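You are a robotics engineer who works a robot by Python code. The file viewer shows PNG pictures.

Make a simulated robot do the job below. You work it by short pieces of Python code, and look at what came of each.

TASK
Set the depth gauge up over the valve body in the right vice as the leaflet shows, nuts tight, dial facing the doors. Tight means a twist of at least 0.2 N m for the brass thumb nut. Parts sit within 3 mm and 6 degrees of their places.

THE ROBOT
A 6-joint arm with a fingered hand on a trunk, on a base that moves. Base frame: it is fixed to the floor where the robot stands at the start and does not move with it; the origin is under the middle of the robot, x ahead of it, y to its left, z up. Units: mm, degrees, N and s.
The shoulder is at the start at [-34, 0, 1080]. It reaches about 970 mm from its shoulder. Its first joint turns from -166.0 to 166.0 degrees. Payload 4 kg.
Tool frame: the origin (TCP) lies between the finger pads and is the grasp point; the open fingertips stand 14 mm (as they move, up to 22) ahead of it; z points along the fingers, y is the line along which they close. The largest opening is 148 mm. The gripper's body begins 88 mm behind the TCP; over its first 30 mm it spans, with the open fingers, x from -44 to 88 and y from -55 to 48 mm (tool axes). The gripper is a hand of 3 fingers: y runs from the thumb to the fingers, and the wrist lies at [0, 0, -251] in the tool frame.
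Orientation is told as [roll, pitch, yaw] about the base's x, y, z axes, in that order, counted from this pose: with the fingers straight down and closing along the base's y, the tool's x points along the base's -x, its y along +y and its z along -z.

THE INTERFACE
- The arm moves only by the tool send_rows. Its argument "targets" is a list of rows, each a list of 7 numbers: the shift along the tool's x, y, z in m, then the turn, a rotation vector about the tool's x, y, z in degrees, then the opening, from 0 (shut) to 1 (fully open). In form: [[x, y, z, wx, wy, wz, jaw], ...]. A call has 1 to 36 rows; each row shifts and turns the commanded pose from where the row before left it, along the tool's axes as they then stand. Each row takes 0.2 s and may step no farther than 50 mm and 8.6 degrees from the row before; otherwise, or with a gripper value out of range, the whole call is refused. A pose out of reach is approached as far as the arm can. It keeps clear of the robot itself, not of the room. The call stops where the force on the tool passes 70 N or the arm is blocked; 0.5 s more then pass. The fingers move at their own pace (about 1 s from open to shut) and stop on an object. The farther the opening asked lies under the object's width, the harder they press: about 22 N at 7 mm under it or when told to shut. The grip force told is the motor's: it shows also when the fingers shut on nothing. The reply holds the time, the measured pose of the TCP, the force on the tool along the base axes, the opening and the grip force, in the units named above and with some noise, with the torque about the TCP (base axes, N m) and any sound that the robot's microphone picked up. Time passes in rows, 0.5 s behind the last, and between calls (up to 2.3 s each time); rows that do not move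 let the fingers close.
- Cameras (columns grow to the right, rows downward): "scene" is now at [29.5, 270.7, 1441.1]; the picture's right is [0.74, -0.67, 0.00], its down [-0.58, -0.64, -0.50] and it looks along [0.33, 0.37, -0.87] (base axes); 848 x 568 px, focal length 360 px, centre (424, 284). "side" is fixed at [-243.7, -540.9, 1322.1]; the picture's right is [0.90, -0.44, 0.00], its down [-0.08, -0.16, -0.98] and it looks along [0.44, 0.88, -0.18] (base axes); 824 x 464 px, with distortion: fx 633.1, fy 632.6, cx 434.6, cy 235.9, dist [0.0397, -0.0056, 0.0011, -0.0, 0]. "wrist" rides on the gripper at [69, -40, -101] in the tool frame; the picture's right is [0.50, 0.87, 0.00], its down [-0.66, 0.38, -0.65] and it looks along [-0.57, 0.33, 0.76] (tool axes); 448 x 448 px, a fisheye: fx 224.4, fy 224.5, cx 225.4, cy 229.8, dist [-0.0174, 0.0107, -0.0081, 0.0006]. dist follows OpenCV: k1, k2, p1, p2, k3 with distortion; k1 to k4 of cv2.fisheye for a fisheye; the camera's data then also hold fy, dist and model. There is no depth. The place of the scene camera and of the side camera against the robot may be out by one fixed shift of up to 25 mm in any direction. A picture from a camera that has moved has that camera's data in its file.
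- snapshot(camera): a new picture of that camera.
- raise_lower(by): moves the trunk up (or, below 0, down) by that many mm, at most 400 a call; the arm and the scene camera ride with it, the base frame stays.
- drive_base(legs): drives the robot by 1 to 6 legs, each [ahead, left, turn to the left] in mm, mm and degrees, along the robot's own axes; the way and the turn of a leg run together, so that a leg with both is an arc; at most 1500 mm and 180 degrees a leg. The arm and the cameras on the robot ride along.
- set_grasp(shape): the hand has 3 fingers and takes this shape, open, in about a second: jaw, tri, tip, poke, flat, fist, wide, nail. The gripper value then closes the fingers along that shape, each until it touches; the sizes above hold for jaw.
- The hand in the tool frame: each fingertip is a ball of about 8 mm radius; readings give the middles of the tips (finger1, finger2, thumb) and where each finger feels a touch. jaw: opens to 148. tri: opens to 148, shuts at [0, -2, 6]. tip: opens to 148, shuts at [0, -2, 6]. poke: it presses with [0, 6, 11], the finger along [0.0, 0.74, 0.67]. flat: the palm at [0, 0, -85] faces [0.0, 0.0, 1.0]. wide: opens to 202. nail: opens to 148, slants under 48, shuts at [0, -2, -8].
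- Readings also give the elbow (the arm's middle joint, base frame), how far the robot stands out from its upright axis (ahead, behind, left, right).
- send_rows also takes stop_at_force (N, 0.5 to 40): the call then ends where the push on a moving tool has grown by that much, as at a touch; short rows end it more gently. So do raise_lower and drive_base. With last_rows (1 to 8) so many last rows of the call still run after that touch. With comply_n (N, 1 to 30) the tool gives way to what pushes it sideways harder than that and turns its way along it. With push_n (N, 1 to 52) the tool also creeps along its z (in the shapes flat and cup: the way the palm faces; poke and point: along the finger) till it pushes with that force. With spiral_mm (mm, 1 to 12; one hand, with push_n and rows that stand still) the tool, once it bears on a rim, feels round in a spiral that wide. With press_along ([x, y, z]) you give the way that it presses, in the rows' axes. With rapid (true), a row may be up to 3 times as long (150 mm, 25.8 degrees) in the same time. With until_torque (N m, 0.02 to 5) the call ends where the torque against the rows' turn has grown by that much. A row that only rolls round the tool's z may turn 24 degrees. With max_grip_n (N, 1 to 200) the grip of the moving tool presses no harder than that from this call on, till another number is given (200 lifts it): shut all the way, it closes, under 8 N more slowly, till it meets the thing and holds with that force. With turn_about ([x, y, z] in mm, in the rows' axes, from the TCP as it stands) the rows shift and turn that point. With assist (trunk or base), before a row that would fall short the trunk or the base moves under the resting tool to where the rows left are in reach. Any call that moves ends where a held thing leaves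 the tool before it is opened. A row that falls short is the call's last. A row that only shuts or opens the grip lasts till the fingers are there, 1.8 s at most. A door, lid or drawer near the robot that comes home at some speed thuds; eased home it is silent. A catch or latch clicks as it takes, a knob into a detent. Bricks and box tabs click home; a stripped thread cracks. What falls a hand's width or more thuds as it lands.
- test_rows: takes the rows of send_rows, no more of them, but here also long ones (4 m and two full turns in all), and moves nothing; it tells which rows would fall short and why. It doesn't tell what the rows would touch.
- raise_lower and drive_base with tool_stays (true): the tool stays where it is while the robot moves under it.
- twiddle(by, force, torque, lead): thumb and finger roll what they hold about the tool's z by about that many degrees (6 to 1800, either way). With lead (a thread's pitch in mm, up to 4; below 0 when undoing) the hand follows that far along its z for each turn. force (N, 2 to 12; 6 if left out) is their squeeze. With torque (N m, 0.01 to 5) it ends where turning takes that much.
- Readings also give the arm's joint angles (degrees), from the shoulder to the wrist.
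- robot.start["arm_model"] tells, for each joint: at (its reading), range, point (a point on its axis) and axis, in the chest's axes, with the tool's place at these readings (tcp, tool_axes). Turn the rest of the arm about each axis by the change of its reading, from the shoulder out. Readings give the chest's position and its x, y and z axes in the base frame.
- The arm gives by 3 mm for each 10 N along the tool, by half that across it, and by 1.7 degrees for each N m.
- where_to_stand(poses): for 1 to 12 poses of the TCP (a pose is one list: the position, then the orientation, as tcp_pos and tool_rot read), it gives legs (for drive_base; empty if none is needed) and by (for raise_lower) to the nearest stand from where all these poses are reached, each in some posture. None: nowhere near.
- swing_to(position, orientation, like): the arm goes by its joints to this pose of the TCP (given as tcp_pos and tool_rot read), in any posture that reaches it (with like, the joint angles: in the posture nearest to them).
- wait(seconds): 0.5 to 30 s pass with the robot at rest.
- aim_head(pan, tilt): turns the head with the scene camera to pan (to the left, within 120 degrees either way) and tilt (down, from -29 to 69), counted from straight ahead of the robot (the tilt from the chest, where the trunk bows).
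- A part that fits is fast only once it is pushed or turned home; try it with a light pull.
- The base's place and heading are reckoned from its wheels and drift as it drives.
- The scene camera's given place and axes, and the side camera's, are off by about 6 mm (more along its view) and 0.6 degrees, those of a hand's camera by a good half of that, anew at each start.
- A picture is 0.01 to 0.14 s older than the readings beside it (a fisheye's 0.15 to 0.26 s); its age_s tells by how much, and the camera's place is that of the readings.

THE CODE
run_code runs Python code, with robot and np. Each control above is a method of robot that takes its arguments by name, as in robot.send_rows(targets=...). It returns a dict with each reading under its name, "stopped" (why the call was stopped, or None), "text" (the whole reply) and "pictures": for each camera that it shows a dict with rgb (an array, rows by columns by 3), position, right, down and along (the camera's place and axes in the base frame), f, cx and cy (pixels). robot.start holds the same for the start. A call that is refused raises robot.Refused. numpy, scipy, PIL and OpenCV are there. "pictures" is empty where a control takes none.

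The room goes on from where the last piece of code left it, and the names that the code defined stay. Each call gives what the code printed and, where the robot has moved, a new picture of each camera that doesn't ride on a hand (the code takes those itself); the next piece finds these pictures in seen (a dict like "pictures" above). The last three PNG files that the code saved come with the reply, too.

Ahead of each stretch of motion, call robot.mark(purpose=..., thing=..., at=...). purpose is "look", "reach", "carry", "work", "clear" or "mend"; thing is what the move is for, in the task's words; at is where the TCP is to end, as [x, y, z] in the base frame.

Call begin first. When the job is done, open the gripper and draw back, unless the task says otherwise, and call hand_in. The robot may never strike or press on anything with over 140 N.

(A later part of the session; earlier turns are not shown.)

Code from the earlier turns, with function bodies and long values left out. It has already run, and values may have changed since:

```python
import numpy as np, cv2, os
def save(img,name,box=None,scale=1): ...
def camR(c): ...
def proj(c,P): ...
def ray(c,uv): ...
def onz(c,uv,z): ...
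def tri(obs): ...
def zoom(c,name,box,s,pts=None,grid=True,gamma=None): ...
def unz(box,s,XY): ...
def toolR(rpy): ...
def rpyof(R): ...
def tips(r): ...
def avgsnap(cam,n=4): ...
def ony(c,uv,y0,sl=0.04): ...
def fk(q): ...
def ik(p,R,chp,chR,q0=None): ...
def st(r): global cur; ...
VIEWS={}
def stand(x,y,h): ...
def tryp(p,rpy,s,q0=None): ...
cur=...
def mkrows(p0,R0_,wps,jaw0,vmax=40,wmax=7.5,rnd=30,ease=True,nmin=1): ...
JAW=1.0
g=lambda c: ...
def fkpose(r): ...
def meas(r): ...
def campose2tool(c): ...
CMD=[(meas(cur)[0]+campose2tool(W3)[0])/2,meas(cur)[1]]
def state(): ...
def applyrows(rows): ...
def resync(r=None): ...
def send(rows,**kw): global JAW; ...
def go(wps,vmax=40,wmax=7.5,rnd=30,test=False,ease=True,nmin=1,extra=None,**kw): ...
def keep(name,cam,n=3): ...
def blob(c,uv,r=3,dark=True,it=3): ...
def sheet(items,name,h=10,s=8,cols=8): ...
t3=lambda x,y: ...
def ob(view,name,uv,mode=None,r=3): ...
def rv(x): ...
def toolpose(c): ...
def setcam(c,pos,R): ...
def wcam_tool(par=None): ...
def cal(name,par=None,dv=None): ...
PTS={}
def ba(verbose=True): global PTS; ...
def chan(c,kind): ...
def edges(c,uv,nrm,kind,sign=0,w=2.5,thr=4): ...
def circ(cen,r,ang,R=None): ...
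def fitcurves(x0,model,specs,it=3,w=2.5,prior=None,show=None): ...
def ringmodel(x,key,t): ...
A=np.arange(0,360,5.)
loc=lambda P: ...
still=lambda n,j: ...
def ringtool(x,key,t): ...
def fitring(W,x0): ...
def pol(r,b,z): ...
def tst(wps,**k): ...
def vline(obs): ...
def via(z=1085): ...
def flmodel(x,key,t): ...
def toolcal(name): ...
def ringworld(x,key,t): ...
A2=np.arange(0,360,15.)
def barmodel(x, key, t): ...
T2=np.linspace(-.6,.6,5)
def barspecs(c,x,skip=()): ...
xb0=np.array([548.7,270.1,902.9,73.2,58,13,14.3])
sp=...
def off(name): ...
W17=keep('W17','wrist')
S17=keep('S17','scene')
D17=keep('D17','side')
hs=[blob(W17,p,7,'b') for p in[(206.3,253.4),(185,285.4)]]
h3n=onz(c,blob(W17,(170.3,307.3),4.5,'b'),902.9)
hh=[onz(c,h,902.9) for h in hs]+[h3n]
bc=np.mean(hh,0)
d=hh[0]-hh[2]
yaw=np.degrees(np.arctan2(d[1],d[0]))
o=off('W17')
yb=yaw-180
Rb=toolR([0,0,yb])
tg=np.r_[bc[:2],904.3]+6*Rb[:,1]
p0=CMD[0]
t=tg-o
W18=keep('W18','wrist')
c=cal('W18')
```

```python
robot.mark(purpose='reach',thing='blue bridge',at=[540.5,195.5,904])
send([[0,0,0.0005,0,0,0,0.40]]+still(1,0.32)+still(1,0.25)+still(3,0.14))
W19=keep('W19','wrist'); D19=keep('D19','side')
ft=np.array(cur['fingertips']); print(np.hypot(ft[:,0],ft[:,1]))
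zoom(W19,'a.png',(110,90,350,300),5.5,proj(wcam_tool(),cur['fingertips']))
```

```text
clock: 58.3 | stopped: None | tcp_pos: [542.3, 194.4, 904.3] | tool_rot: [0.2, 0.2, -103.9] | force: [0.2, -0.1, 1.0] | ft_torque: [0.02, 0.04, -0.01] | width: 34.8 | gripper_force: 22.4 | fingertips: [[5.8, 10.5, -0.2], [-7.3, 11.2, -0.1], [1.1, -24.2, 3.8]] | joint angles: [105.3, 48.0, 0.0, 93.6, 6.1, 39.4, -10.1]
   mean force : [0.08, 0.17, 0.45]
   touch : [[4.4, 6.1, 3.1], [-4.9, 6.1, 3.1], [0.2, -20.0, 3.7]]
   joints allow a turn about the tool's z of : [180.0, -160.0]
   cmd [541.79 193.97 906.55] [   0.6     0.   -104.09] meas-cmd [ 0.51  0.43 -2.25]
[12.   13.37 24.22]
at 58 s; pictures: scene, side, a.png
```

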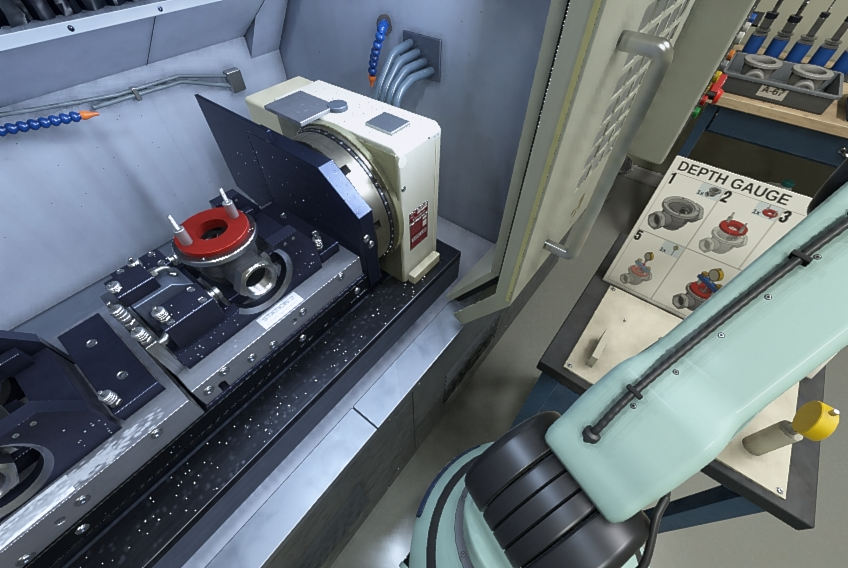

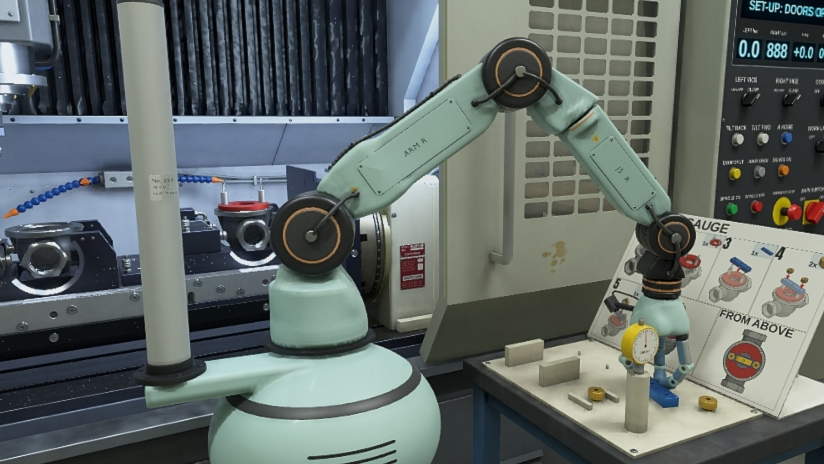

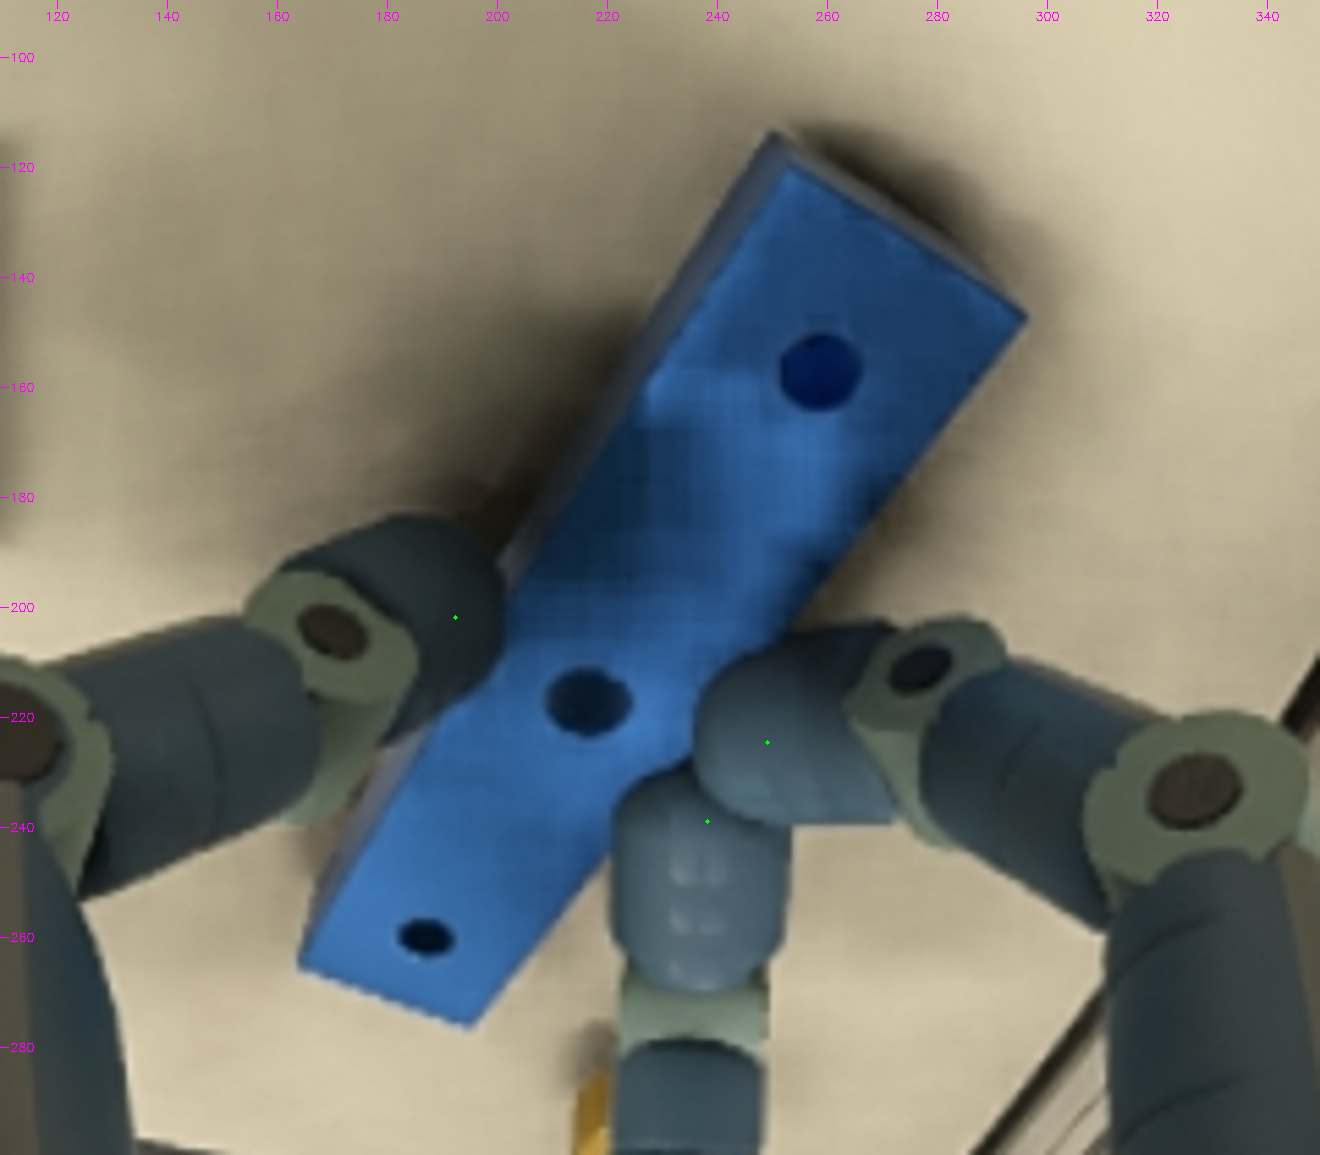

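```python
robot.mark(purpose='mend',thing='blue bridge',at=[540.5,195.5,903.5])
send(still(2,0.40)+[[0,-0.0005,0.0007,0,0,0,0.40]]+still(1,0.33)+still(1,0.27)+still(3,0.2),max_grip_n=9)
W20=keep('W20','wrist'); D20=keep('D20','side')
ft=np.array(cur['fingertips']); print(np.hypot(ft[:,0],ft[:,1]))
zoom(W20,'a.png',(110,90,350,300),5.5,proj(wcam_tool(),cur['fingertips']))
```

```text
clock: 61.8 | stopped: None | tcp_pos: [540.1, 195.6, 903.4] | tool_rot: [0.3, 0.3, -103.9] | force: [0.1, 0.0, 0.5] | ft_torque: [-0.02, 0.02, 0.01] | width: 36.1 | gripper_force: 8.7 | fingertips: [[16.1, 11.8, 4.6], [-17.5, 10.5, 3.5], [-0.1, -25.9, 5.0]] | joint angles: [105.4, 47.9, 0.0, 94.0, 6.2, 39.0, -10.2]
   mean force : [0.27, 0.26, 0.13]
   touch : [[15.2, 4.0, 4.5], [-16.9, 5.4, 4.2], [-0.3, -21.2, 5.1]]
   joints allow a turn about the tool's z of : [180.0, -160.0]
   cmd [541.32 194.09 905.84] [   0.6     0.   -104.09] meas-cmd [-1.22  1.51 -2.44]
[19.96 20.41 25.9 ]
at 62 s; pictures: scene, side, a.png
```

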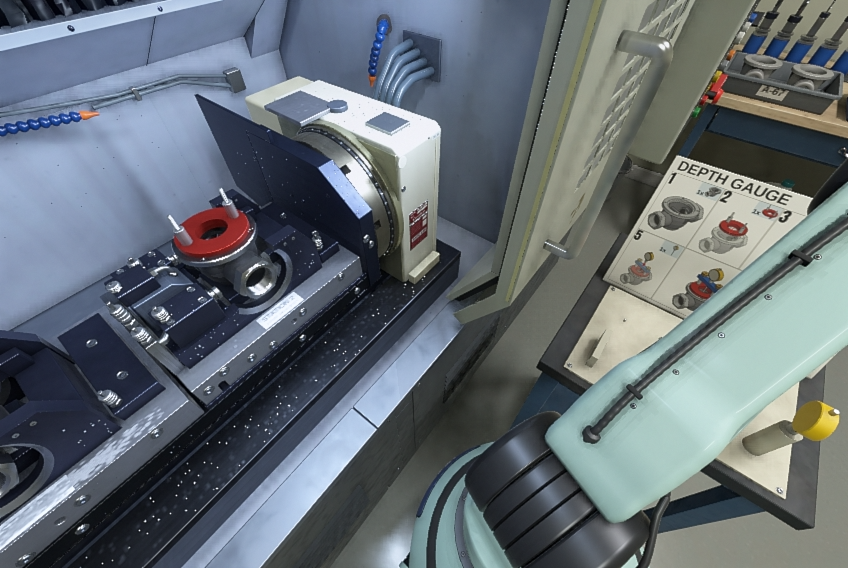

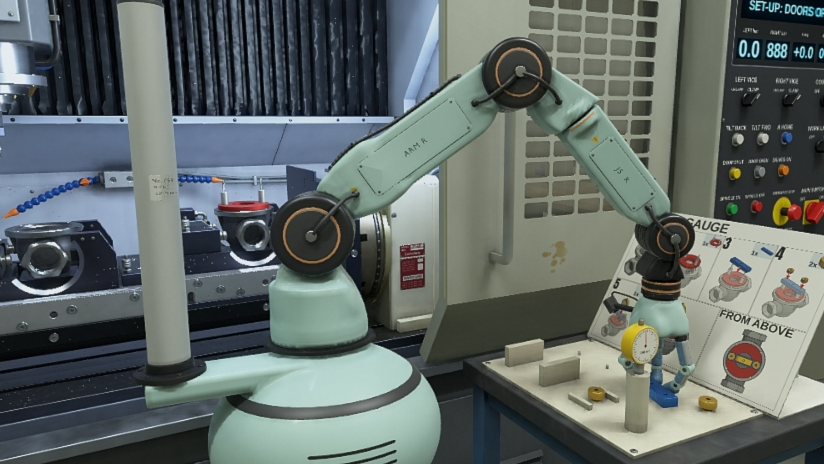

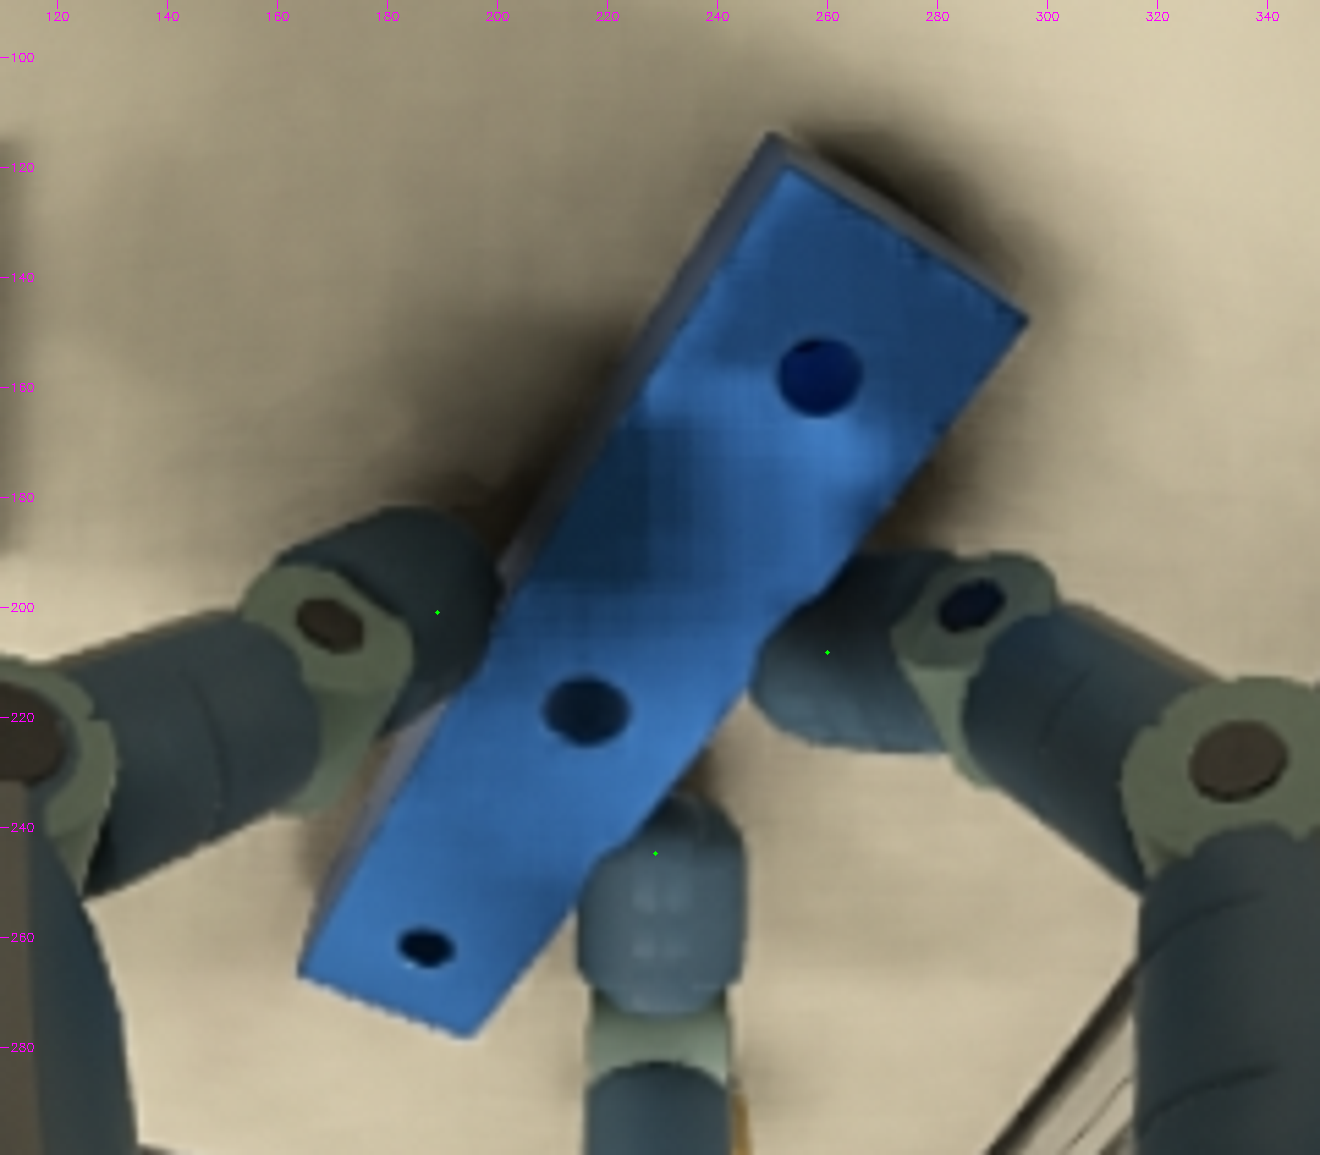

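```python
def wt_cam(W):
    k=wcam_tool(); return setcam(W,k['position'],camR(k))
def bartool(x,key,t):
    t=np.asarray(t,float); R=rv([x[3],x[4],0])@rv([0,0,x[5]])
    if key[0]=='h': return circ(x[:3]+R@[{'h1':43,'h2':0,'h3':-43}[key],0,0],x[7] if key=='h2' else x[6],t,R)
    a,b,h=58,13,14; z=h if key.endswith('b') else 0; k=key[:2]
    P={'y+':np.stack([t*a,0*t+b,0*t+z],1),'y-':np.stack([t*a,0*t-b,0*t+z],1),'x+':np.stack([0*t+a,t*b,0*t+z],1),'x-':np.stack([0*t-a,t*b,0*t+z],1)}[k]
    return x[:3]+P@R.T
def fitbar(W,x0,holes=('h1','h2','h3'),fixr=None):
    c=wt_cam(W); To=np.r_[np.linspace(-.95,-.5,8),np.linspace(.45,.95,14)]
    sp=[(c,k,A2,'b',0) for k in holes]+[(c,'y-t',np.r_[np.linspace(-.95,-.6,6),np.linspace(.2,.95,16)],'b',0),(c,'y+t',To,'r',0),(c,'x-t',T2,'r',0)]
    x,D=fitcurves(x0,bartool,sp,it=4,w=3,prior=(lambda x:(x[6:]-fixr)/.01) if fixr is not None else None)
    return x,np.vstack([proj(c,bartool(x,k,A2)) for k in('h1','h2','h3')]+[proj(c,bartool(x,k,np.linspace(-1,1,12))) for k in('y-t','y+t','x-t','x+t')])
b20,_=fitbar(W20,[0,-8,0.5,0,0,0,3.4,4.3])
robot.mark(purpose='carry',thing='blue bridge',at=[14,1004,1186])
p0=CMD[0]
go([(p0+[0,0,25],None),(p0+[-8,22,65],None)],vmax=16,rnd=15,extra=still(1,JAW))
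W21=keep('W21','wrist')
b21,pp=fitbar(W21,b20)
zoom(W21,'a.png',(140,100,320,300),6,pp)
```

```text
fit [-0.22 -7.89 -0.33  2.33 -0.25 -0.29  3.73  4.41] +- [0.14 0.08 0.25 0.56 0.19 0.09 0.04 0.05] ['24:0.23', '24:0.11', '24:0.40', '22:0.25', '16:0.04', '5:0.23']
clock: 63.5 | stopped: None | tcp_pos: [530.8, 216.0, 968.0] | tool_rot: [0.3, 0.2, -103.8] | force: [0.6, 0.3, -0.7] | ft_torque: [-0.01, -0.02, -0.01] | width: 34.9 | gripper_force: 9.0 | fingertips: [[15.7, 9.7, 4.2], [-17.5, 9.8, 3.9], [0.6, -27.7, 5.5]] | joint angles: [103.9, 39.5, 0.0, 97.0, 5.6, 44.3, -7.9]
   touch : [[17.0, 3.5, 4.5], [-17.1, 4.4, 3.5], [-0.6, -22.4, 5.7]]
   joints allow a turn about the tool's z of : [180.0, -160.0]
   cmd [533.32 216.09 970.84] [   0.6     0.   -104.09] meas-cmd [-2.52 -0.09 -2.84]
fit [-1.31 -8.97  2.34 -2.05 -1.66  0.1   3.49  4.42] +- [0.21 0.1  0.33 0.86 0.24 0.08 0.06 0.04] ['19:0.44', '24:0.10', '24:0.16', '21:0.38', '20:0.06', '5:1.34']
at 64 s; pictures: scene, side, a.png
```

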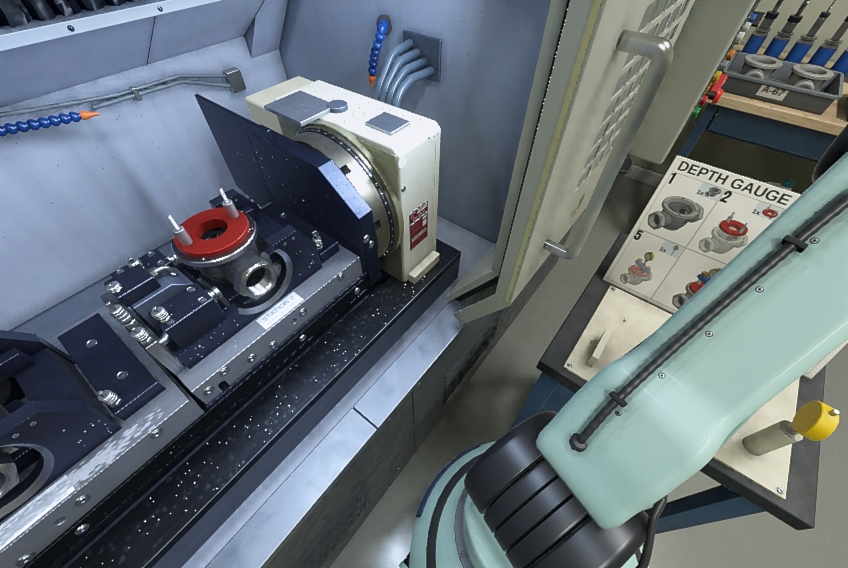

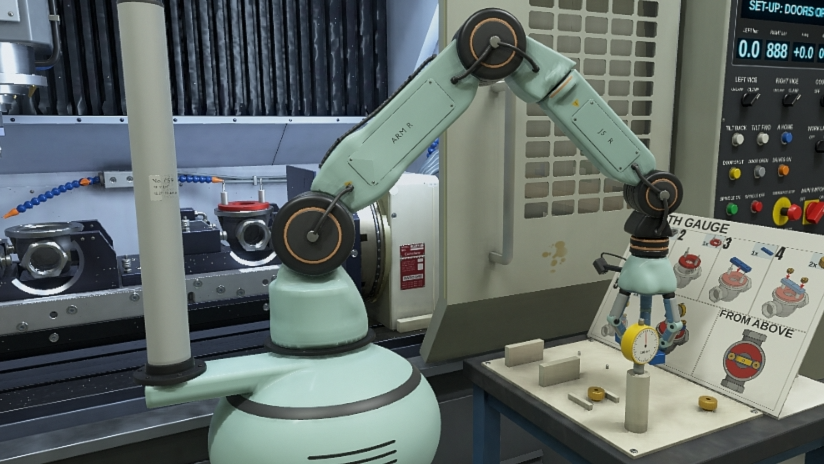

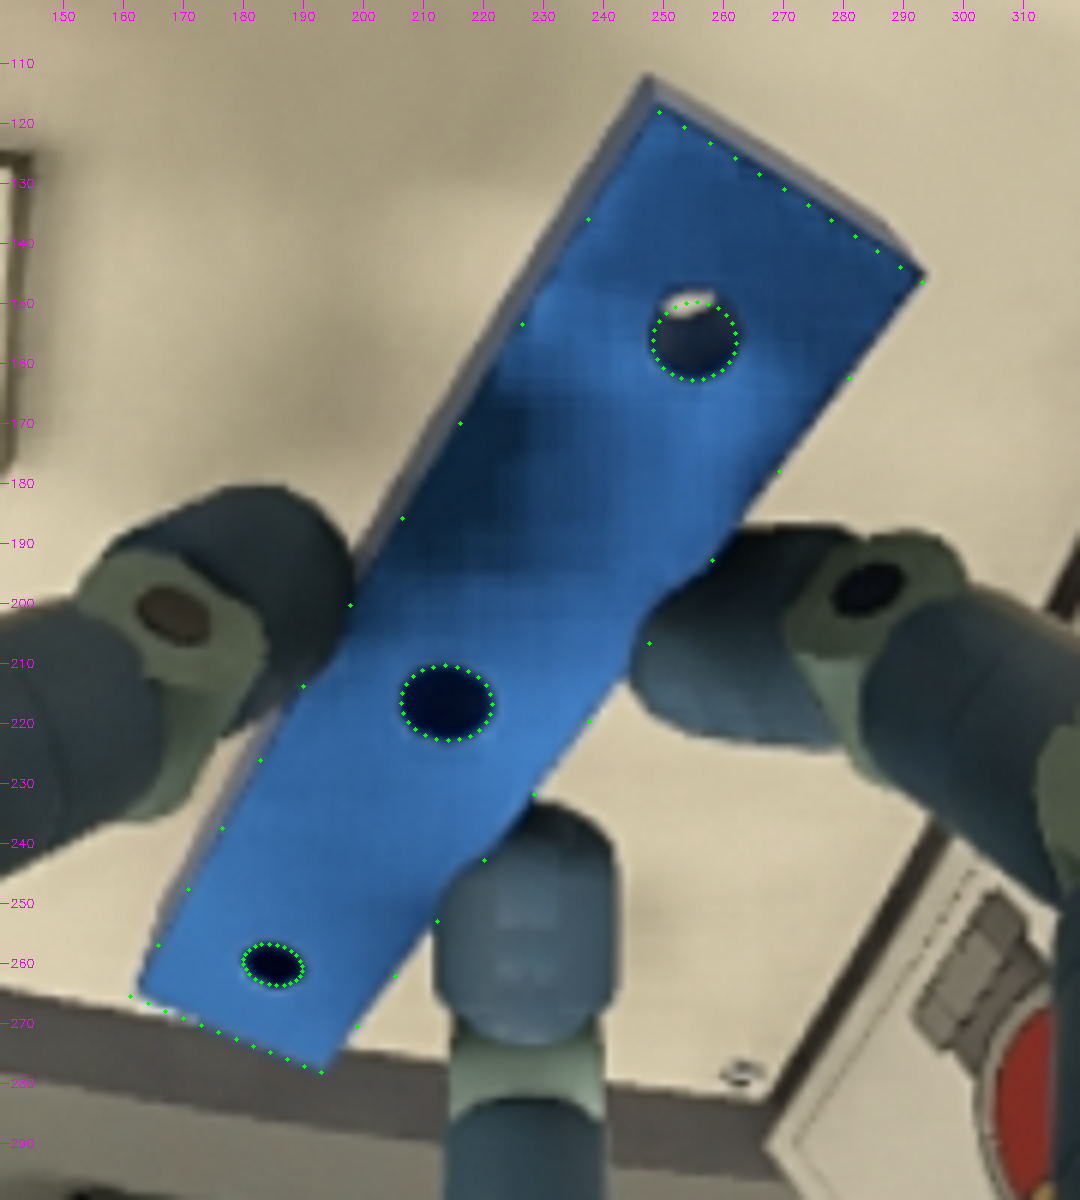

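```python
for k,p in dict(v1=(236,58),v3=(313.8,109.7)).items(): pass
c=cal('W15')
xrw,Dd=fitcurves([15,996,1141,0,0,3.1],ringworld,[(c,'o',A,'rg',0),(c,'i',A,'rg',0),(c,'pL',A2,'g',0),(c,'pR',A2,'g',0)],it=4,w=4.5)
RING=xrw.copy()
Rv=toolR([0,0,3.1]); tg=np.r_[RING[:2],1226]-Rv@np.array([-0.5,-9,0]); print(tg)
wps=[([470,320,1030],[0,0,-90]),(pol(290,10,1080),[0,0,-65]),(pol(255,32,1085),[0,0,-50]),(pol(280,58,1105),[0,0,-35]),(pol(370,80,1190),[0,0,-18]),([22,900,1236],[0,0,0]),(tg,[0,0,3.1])]
print(tst(wps,vmax=38))
go(wps,vmax=38,rnd=70,extra=still(2,JAW))
W22=keep('W22','wrist'); S22=keep('S22','scene'); D22=keep('D22','side')
zoom(W22,'a.png',(140,80,320,300),6,np.vstack([proj(cal('W22'),ringworld(RING,k,A if k in'oi' else A2)) for k in('o','i','pL','pR','tL','tR')]))
zoom(S22,'b.png',(130,150,270,280),9)
```

```text
fit [  14.97  995.61 1140.86    0.14    0.22    3.12] +- [0.07 0.06 0.15 0.11 0.12 0.1 ] ['70:0.18', '69:0.32', '23:0.29', '23:0.22']
[  13.99 1004.57 1226.  ]
(29, 'every row is in reach')
clock: 70.4 | stopped: None | tcp_pos: [14.4, 1005.4, 1227.1] | tool_rot: [0.4, 0.3, 3.0] | force: [0.3, -0.4, -2.5] | ft_torque: [0.0, -0.01, 0.01] | width: 35.3 | gripper_force: 8.8 | fingertips: [[17.0, 10.3, 4.2], [-17.5, 9.8, 3.9], [0.6, -27.7, 5.5]] | joint angles: [-4.7, 39.9, 0.0, 42.0, 0.0, 94.1, -2.3]
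   mean force : [0.13, 0.03, -0.84]
   touch : [[16.8, 4.0, 3.8], [-17.0, 4.3, 4.1], [-0.4, -22.0, 5.5]]
   joints allow a turn about the tool's z of : [170.0, -170.0]
   cmd [  13.99 1004.57 1226.  ] [0.  0.  3.1] meas-cmd [0.41 0.83 1.1 ]
at 70 s; pictures: scene, side, a.png, b.png
```

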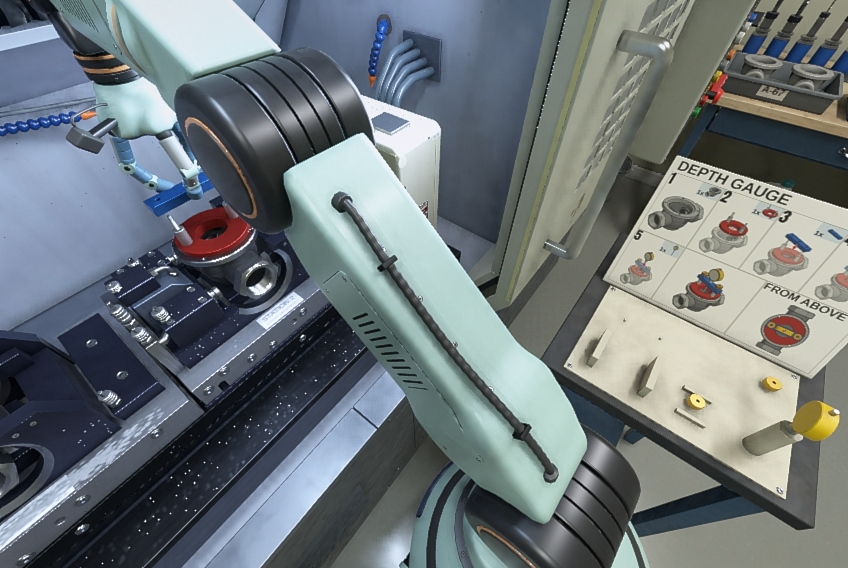

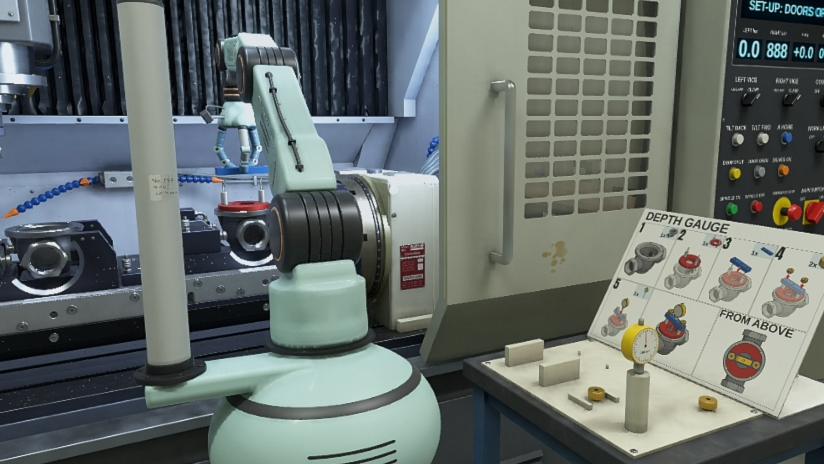

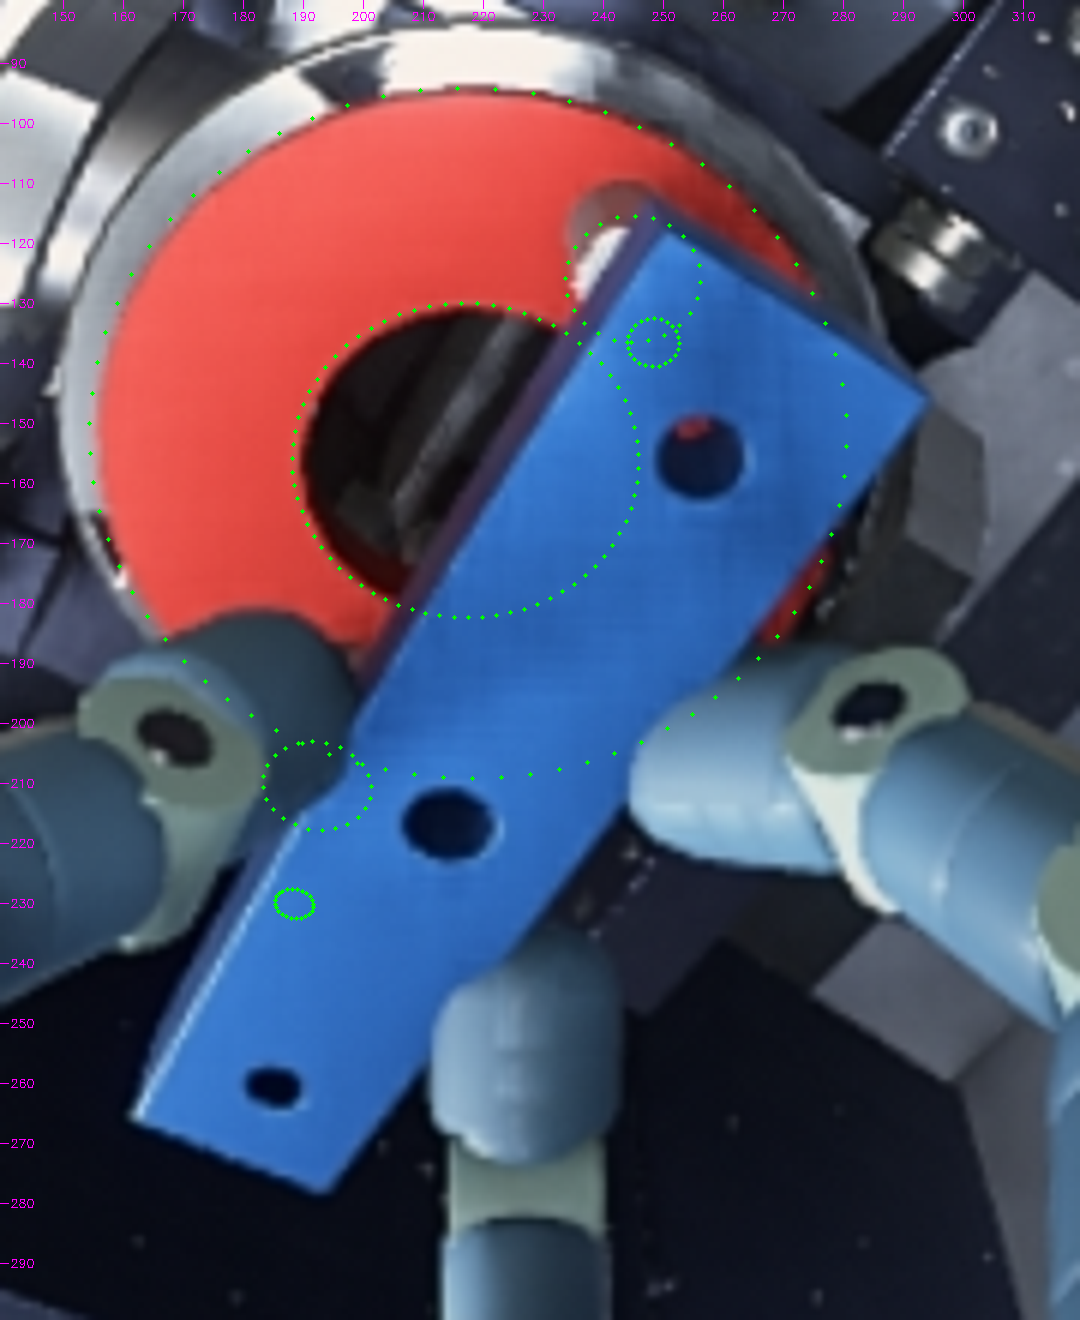

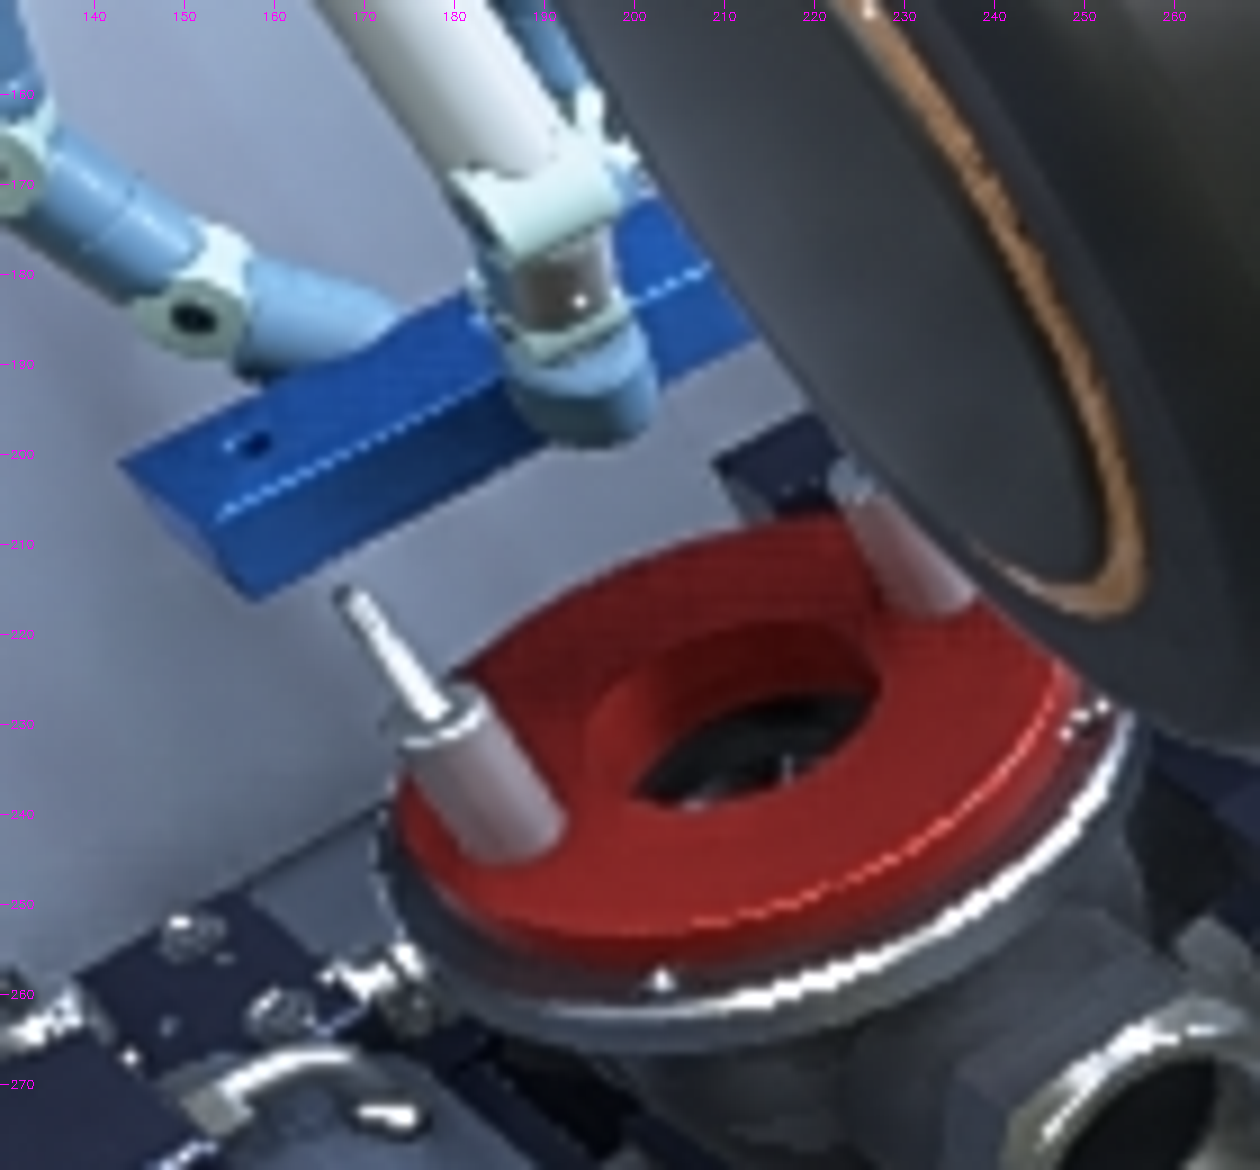

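```python
def bartool(x,key,t):
    t=np.asarray(t,float); R=rv([x[3],x[4],0])@rv([0,0,x[5]])
    if key[0]=='h': return circ(x[:3]+R@[{'h1':43,'h2':0,'h3':-43}[key],0,0],x[7] if key=='h2' else x[6],t,R)
    a,b,h=x[8],x[9],x[10]; z=h if key.endswith('b') else 0; k=key[:2]
    P={'y+':np.stack([t*a,0*t+b,0*t+z],1),'y-':np.stack([t*a,0*t-b,0*t+z],1),'x+':np.stack([0*t+a,t*b,0*t+z],1),'x-':np.stack([0*t-a,t*b,0*t+z],1)}[k]
    return x[:3]+P@R.T
def fitbar(W,x0,prior,bg='blue'):
    c=wt_cam(W); To=np.r_[np.linspace(-.95,-.6,8),np.linspace(.5,.95,12)]; Tm=np.r_[np.linspace(-.95,-.7,5),np.linspace(.2,.95,16)]
    Ah=A2[np.abs((A2+35+180)%360-180)>60]
    sp=[(c,'h1',Ah,'b',0),(c,'h2',A2,'b',0),(c,'h3',A2,'b',0),(c,'y-t',Tm,'b',0),(c,'y+t',To,bg,0),(c,'x-t',T2,bg,0),(c,'x+t',T2,'b',0),(c,'y-b',Tm[5:],bg,0)]
    x,D=fitcurves(x0,bartool,sp,it=4,w=2.5,prior=prior)
    return x,np.vstack([proj(c,bartool(x,k,A2)) for k in('h1','h2','h3')]+[proj(c,bartool(x,k,np.linspace(-1,1,12))) for k in('y-t','y+t','x-t','x+t','y-b')])
p,R=toolcal('W20'); up=R.T@np.array([0,0,-1.]); rx,ry=np.degrees(-up[1]),np.degrees(up[0]); print(rx,ry)
bf,_=fitbar(W20,[0,-8,0.5,rx,ry,0,3.6,4.3,57.5,13,14],lambda x:np.r_[(x[3]-rx)/.1,(x[4]-ry)/.1])
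DIM=bf[6:].copy()
b21,_=fitbar(W21,bf+np.r_[0,-1,np.zeros(9)],lambda x:(x[6:]-DIM)/.01)
b22,pp=fitbar(W22,b21,lambda x:(x[6:]-DIM)/.01)
zoom(W22,'a.png',(140,80,320,300),6,pp)
def ringin(name,Ao,Ai,Ap=None,w=3):
    c=cal(name); sp=[(c,'o',Ao,'rg',0),(c,'i',Ai,'rg',0)]
    if Ap is not None: sp+=[(c,'pL',Ap,'g',0)]
    x,D=fitcurves(RING,ringworld,sp,it=4,w=w,prior=lambda x:np.r_[(x[2]-RING[2])/.7,x[3:5]/.15,(x[5]-RING[5])/.15])
    return x,np.vstack([d[3] for d in D])
rg,pe=ringin('W22',np.arange(170,350,3.),np.arange(190,350,5.),np.arange(215,290,10.))
zoom(W22,'b.png',(140,80,320,300),6,pe)
def baroff(name,b,rg):
    p,R=toolcal(name); Rb=R@rv([b[3],b[4],0])@rv([0,0,b[5]])
    hb=[p+R@b[:3]+Rb@[s*43,0,14] for s in(1,-1)]
    stt=[rg[:3]+rv([0,0,rg[5]])@[s*43,0,56] for s in(-1,1)]
    print('stud - hole(bottom):',stt[0]-hb[0],stt[1]-hb[1],'bar yaw',np.degrees(np.arctan2(-Rb[1,0],-Rb[0,0])),'bar down axis (deg)',np.degrees(Rb[:2,2]))
    return (stt[0]-hb[0]+stt[1]-hb[1])/2,Rb
d,Rb=baroff('W22',b22,rg)
```

```text
0.2719547234826101 -0.2737951265007065
fit [-0.47 -7.84 -0.1   0.27 -0.27 -0.28  3.58  4.41 57.58 12.77 15.85] +- [0.14 0.08 0.21 0.1  0.09 0.05 0.05 0.04 0.13 0.04 0.38] ['16:0.15', '24:0.10', '24:0.28', '21:0.19', '20:0.10', '5:0.10', '5:0.12', '13:0.09']
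fit [-0.56 -9.35  1.21 -1.7  -1.03 -0.18  3.58  4.41 57.59 12.77 15.85] +- [0.1  0.06 0.16 0.24 0.14 0.06 0.01 0.01 0.01 0.01 0.01] ['16:0.23', '24:0.08', '24:0.29', '20:0.39', '20:0.07', '5:0.23', '4:1.46', '16:0.09']
fit [-0.09 -9.31  0.25 -1.69 -0.85 -0.11  3.57  4.4  57.59 12.78 15.85] +- [0.07 0.06 0.14 0.29 0.14 0.08 0.01 0.01 0.01 0.02 0.01] ['16:0.11', '24:0.22', '24:0.42', '21:0.11', '20:0.20', '5:0.30', '5:0.01', '6:0.12']
fit [  14.61  997.15 1141.59    0.01    0.12    3.22] +- [0.1  0.05 0.31 0.14 0.18 0.15] ['54:0.10', '32:0.22', '7:0.33']
stud - hole(bottom): [ -0.63  -0.15 -15.85] [ -0.63  -0.16 -16.65] bar yaw 3.2195626563683453 bar down axis (deg) [0.42 2.05]
at 70 s; pictures: a.png, b.png
```

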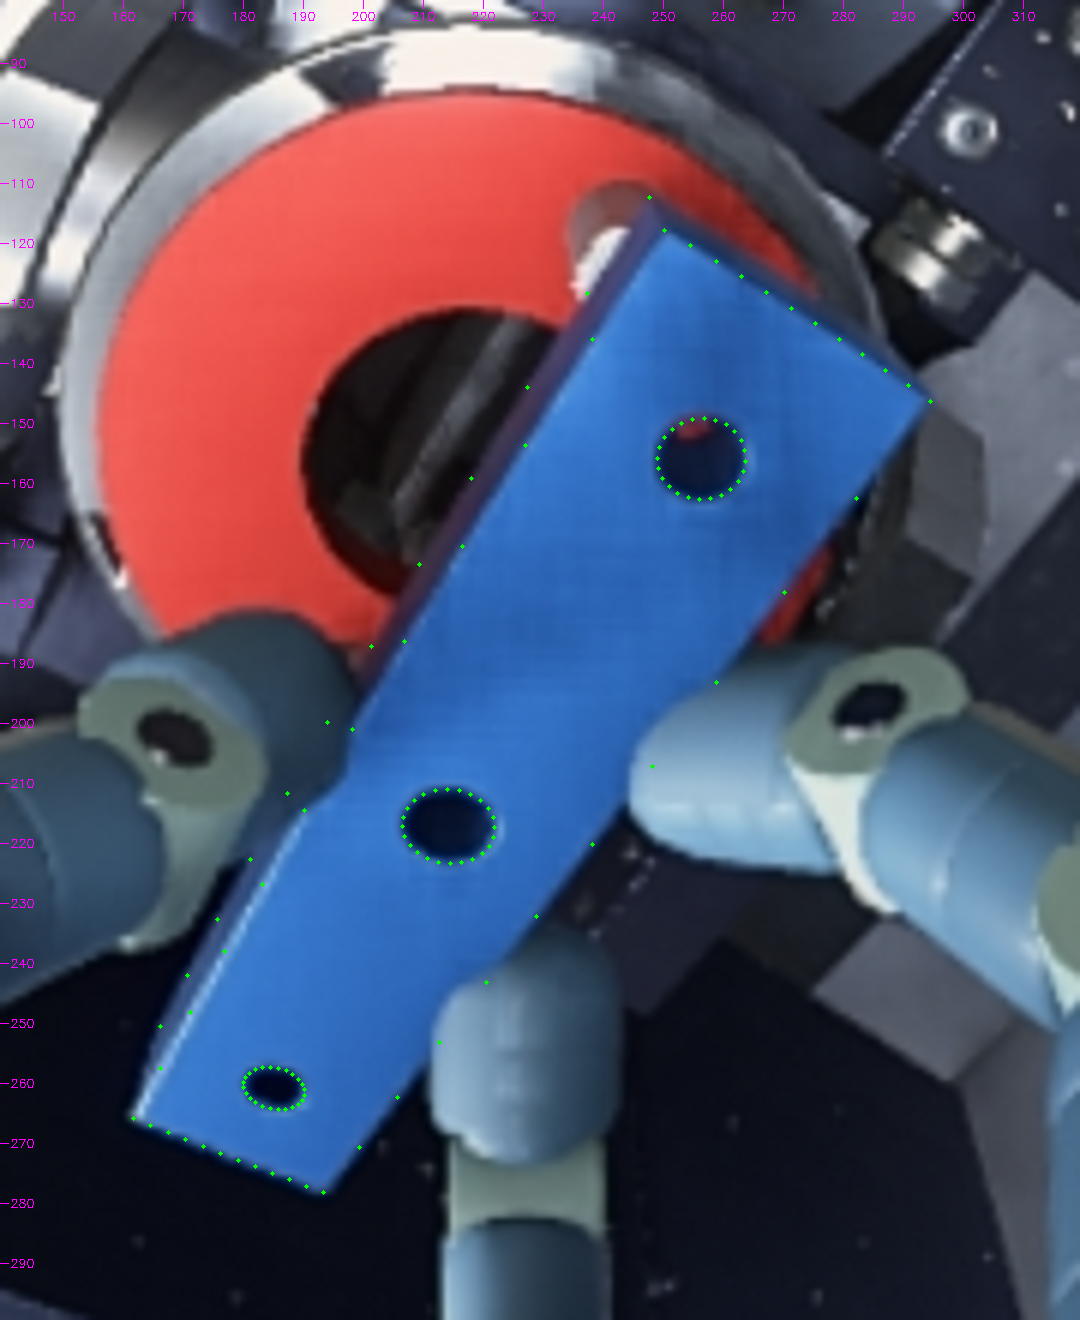

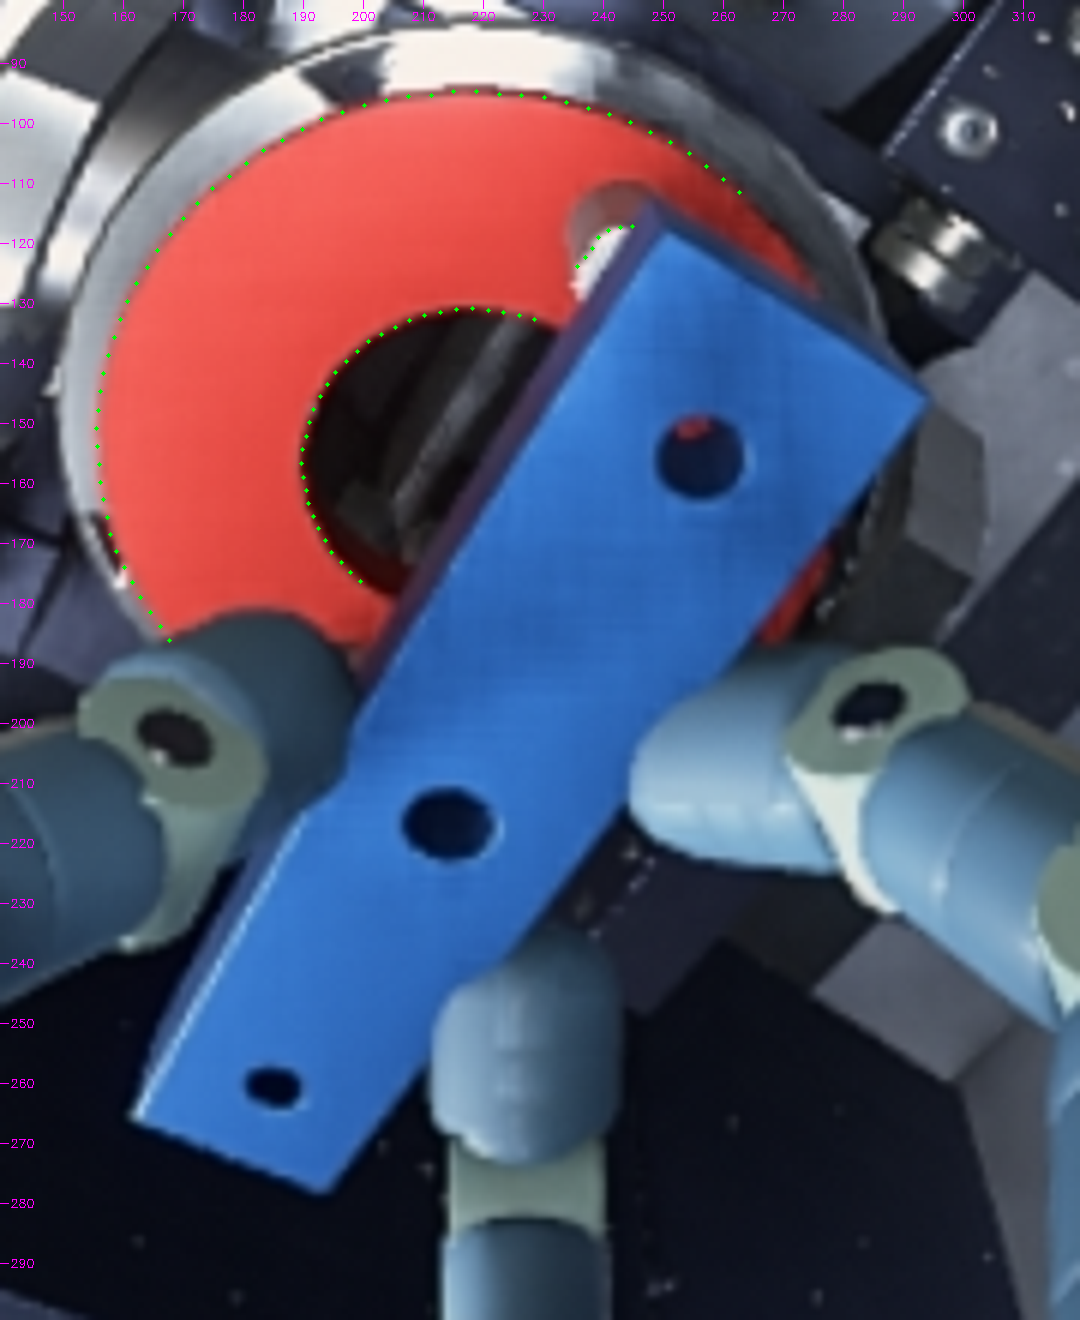

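```python
def adjust(name,pivot_tool,dw,Rcorr):
    """new commanded pose such that the tool-fixed pivot shifts by dw and the tool turns by Rcorr (world)"""
    p,R=CMD; Rn=Rcorr@R
    return p+R@pivot_tool+dw-Rn@pivot_tool,Rn
piv=b22[:3]+[0,0,14]
pn,Rn=adjust('W22',piv,np.r_[d[:2],-12.5],rv([-1.9,0.45,0]))
go([(pn,Rn)],vmax=5,extra=still(2,JAW))
W23=keep('W23','wrist'); S23=keep('S23','scene'); D23=keep('D23','side')
b23,pp=fitbar(W23,b22,lambda x:(x[6:]-DIM)/.01)
rg,pe=ringin('W23',np.arange(170,345,3.),np.arange(200,345,5.))
d,Rb=baroff('W23',b23,rg)
zoom(W23,'a.png',(140,80,320,300),6,np.vstack([pp,pe]))
zoom(S23,'b.png',(140,170,240,260),12)
zoom(D23,'c.png',(205,150,280,215),17)
```

```text
clock: 71.7 | stopped: None | tcp_pos: [15.4, 1005.5, 1215.7] | tool_rot: [-1.6, 0.8, 3.1] | force: [-0.1, 0.6, -0.9] | ft_torque: [0.01, 0.04, -0.02] | width: 35.3 | gripper_force: 9.3 | fingertips: [[17.0, 10.3, 4.2], [-17.5, 9.8, 3.9], [0.6, -27.7, 5.5]] | joint angles: [-4.5, 41.9, 0.0, 40.4, 0.5, 95.6, -2.5]
   mean force : [0.37, -0.12, -1.12]
   touch : [[16.8, 4.6, 4.0], [-16.7, 4.1, 4.2], [-0.2, -21.4, 5.4]]
   joints allow a turn about the tool's z of : [170.0, -170.0]
   cmd [  13.47 1004.88 1213.19] [-1.87  0.55  3.09] meas-cmd [1.93 0.62 2.51]
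fit [-0.06 -9.32  0.2  -1.92 -0.82 -0.11  3.57  4.4  57.59 12.78 15.85] +- [0.07 0.06 0.14 0.32 0.15 0.08 0.01 0.02 0.01 0.01 0.01] ['16:0.15', '24:0.22', '24:0.36', '21:0.19', '20:0.19', '5:0.33', '5:0.10', '5:0.10']
fit [  15.45  997.11 1142.07   -0.09    0.17    3.12] +- [0.09 0.05 0.32 0.18 0.24 0.15] ['53:0.11', '29:0.19']
stud - hole(bottom): [-0.04  0.21 -3.43] [-0.03  0.03 -3.38] bar yaw 3.2390298728352893 bar down axis (deg) [-0.05  0.3 ]
at 72 s; pictures: scene, side, a.png, b.png, c.png
```

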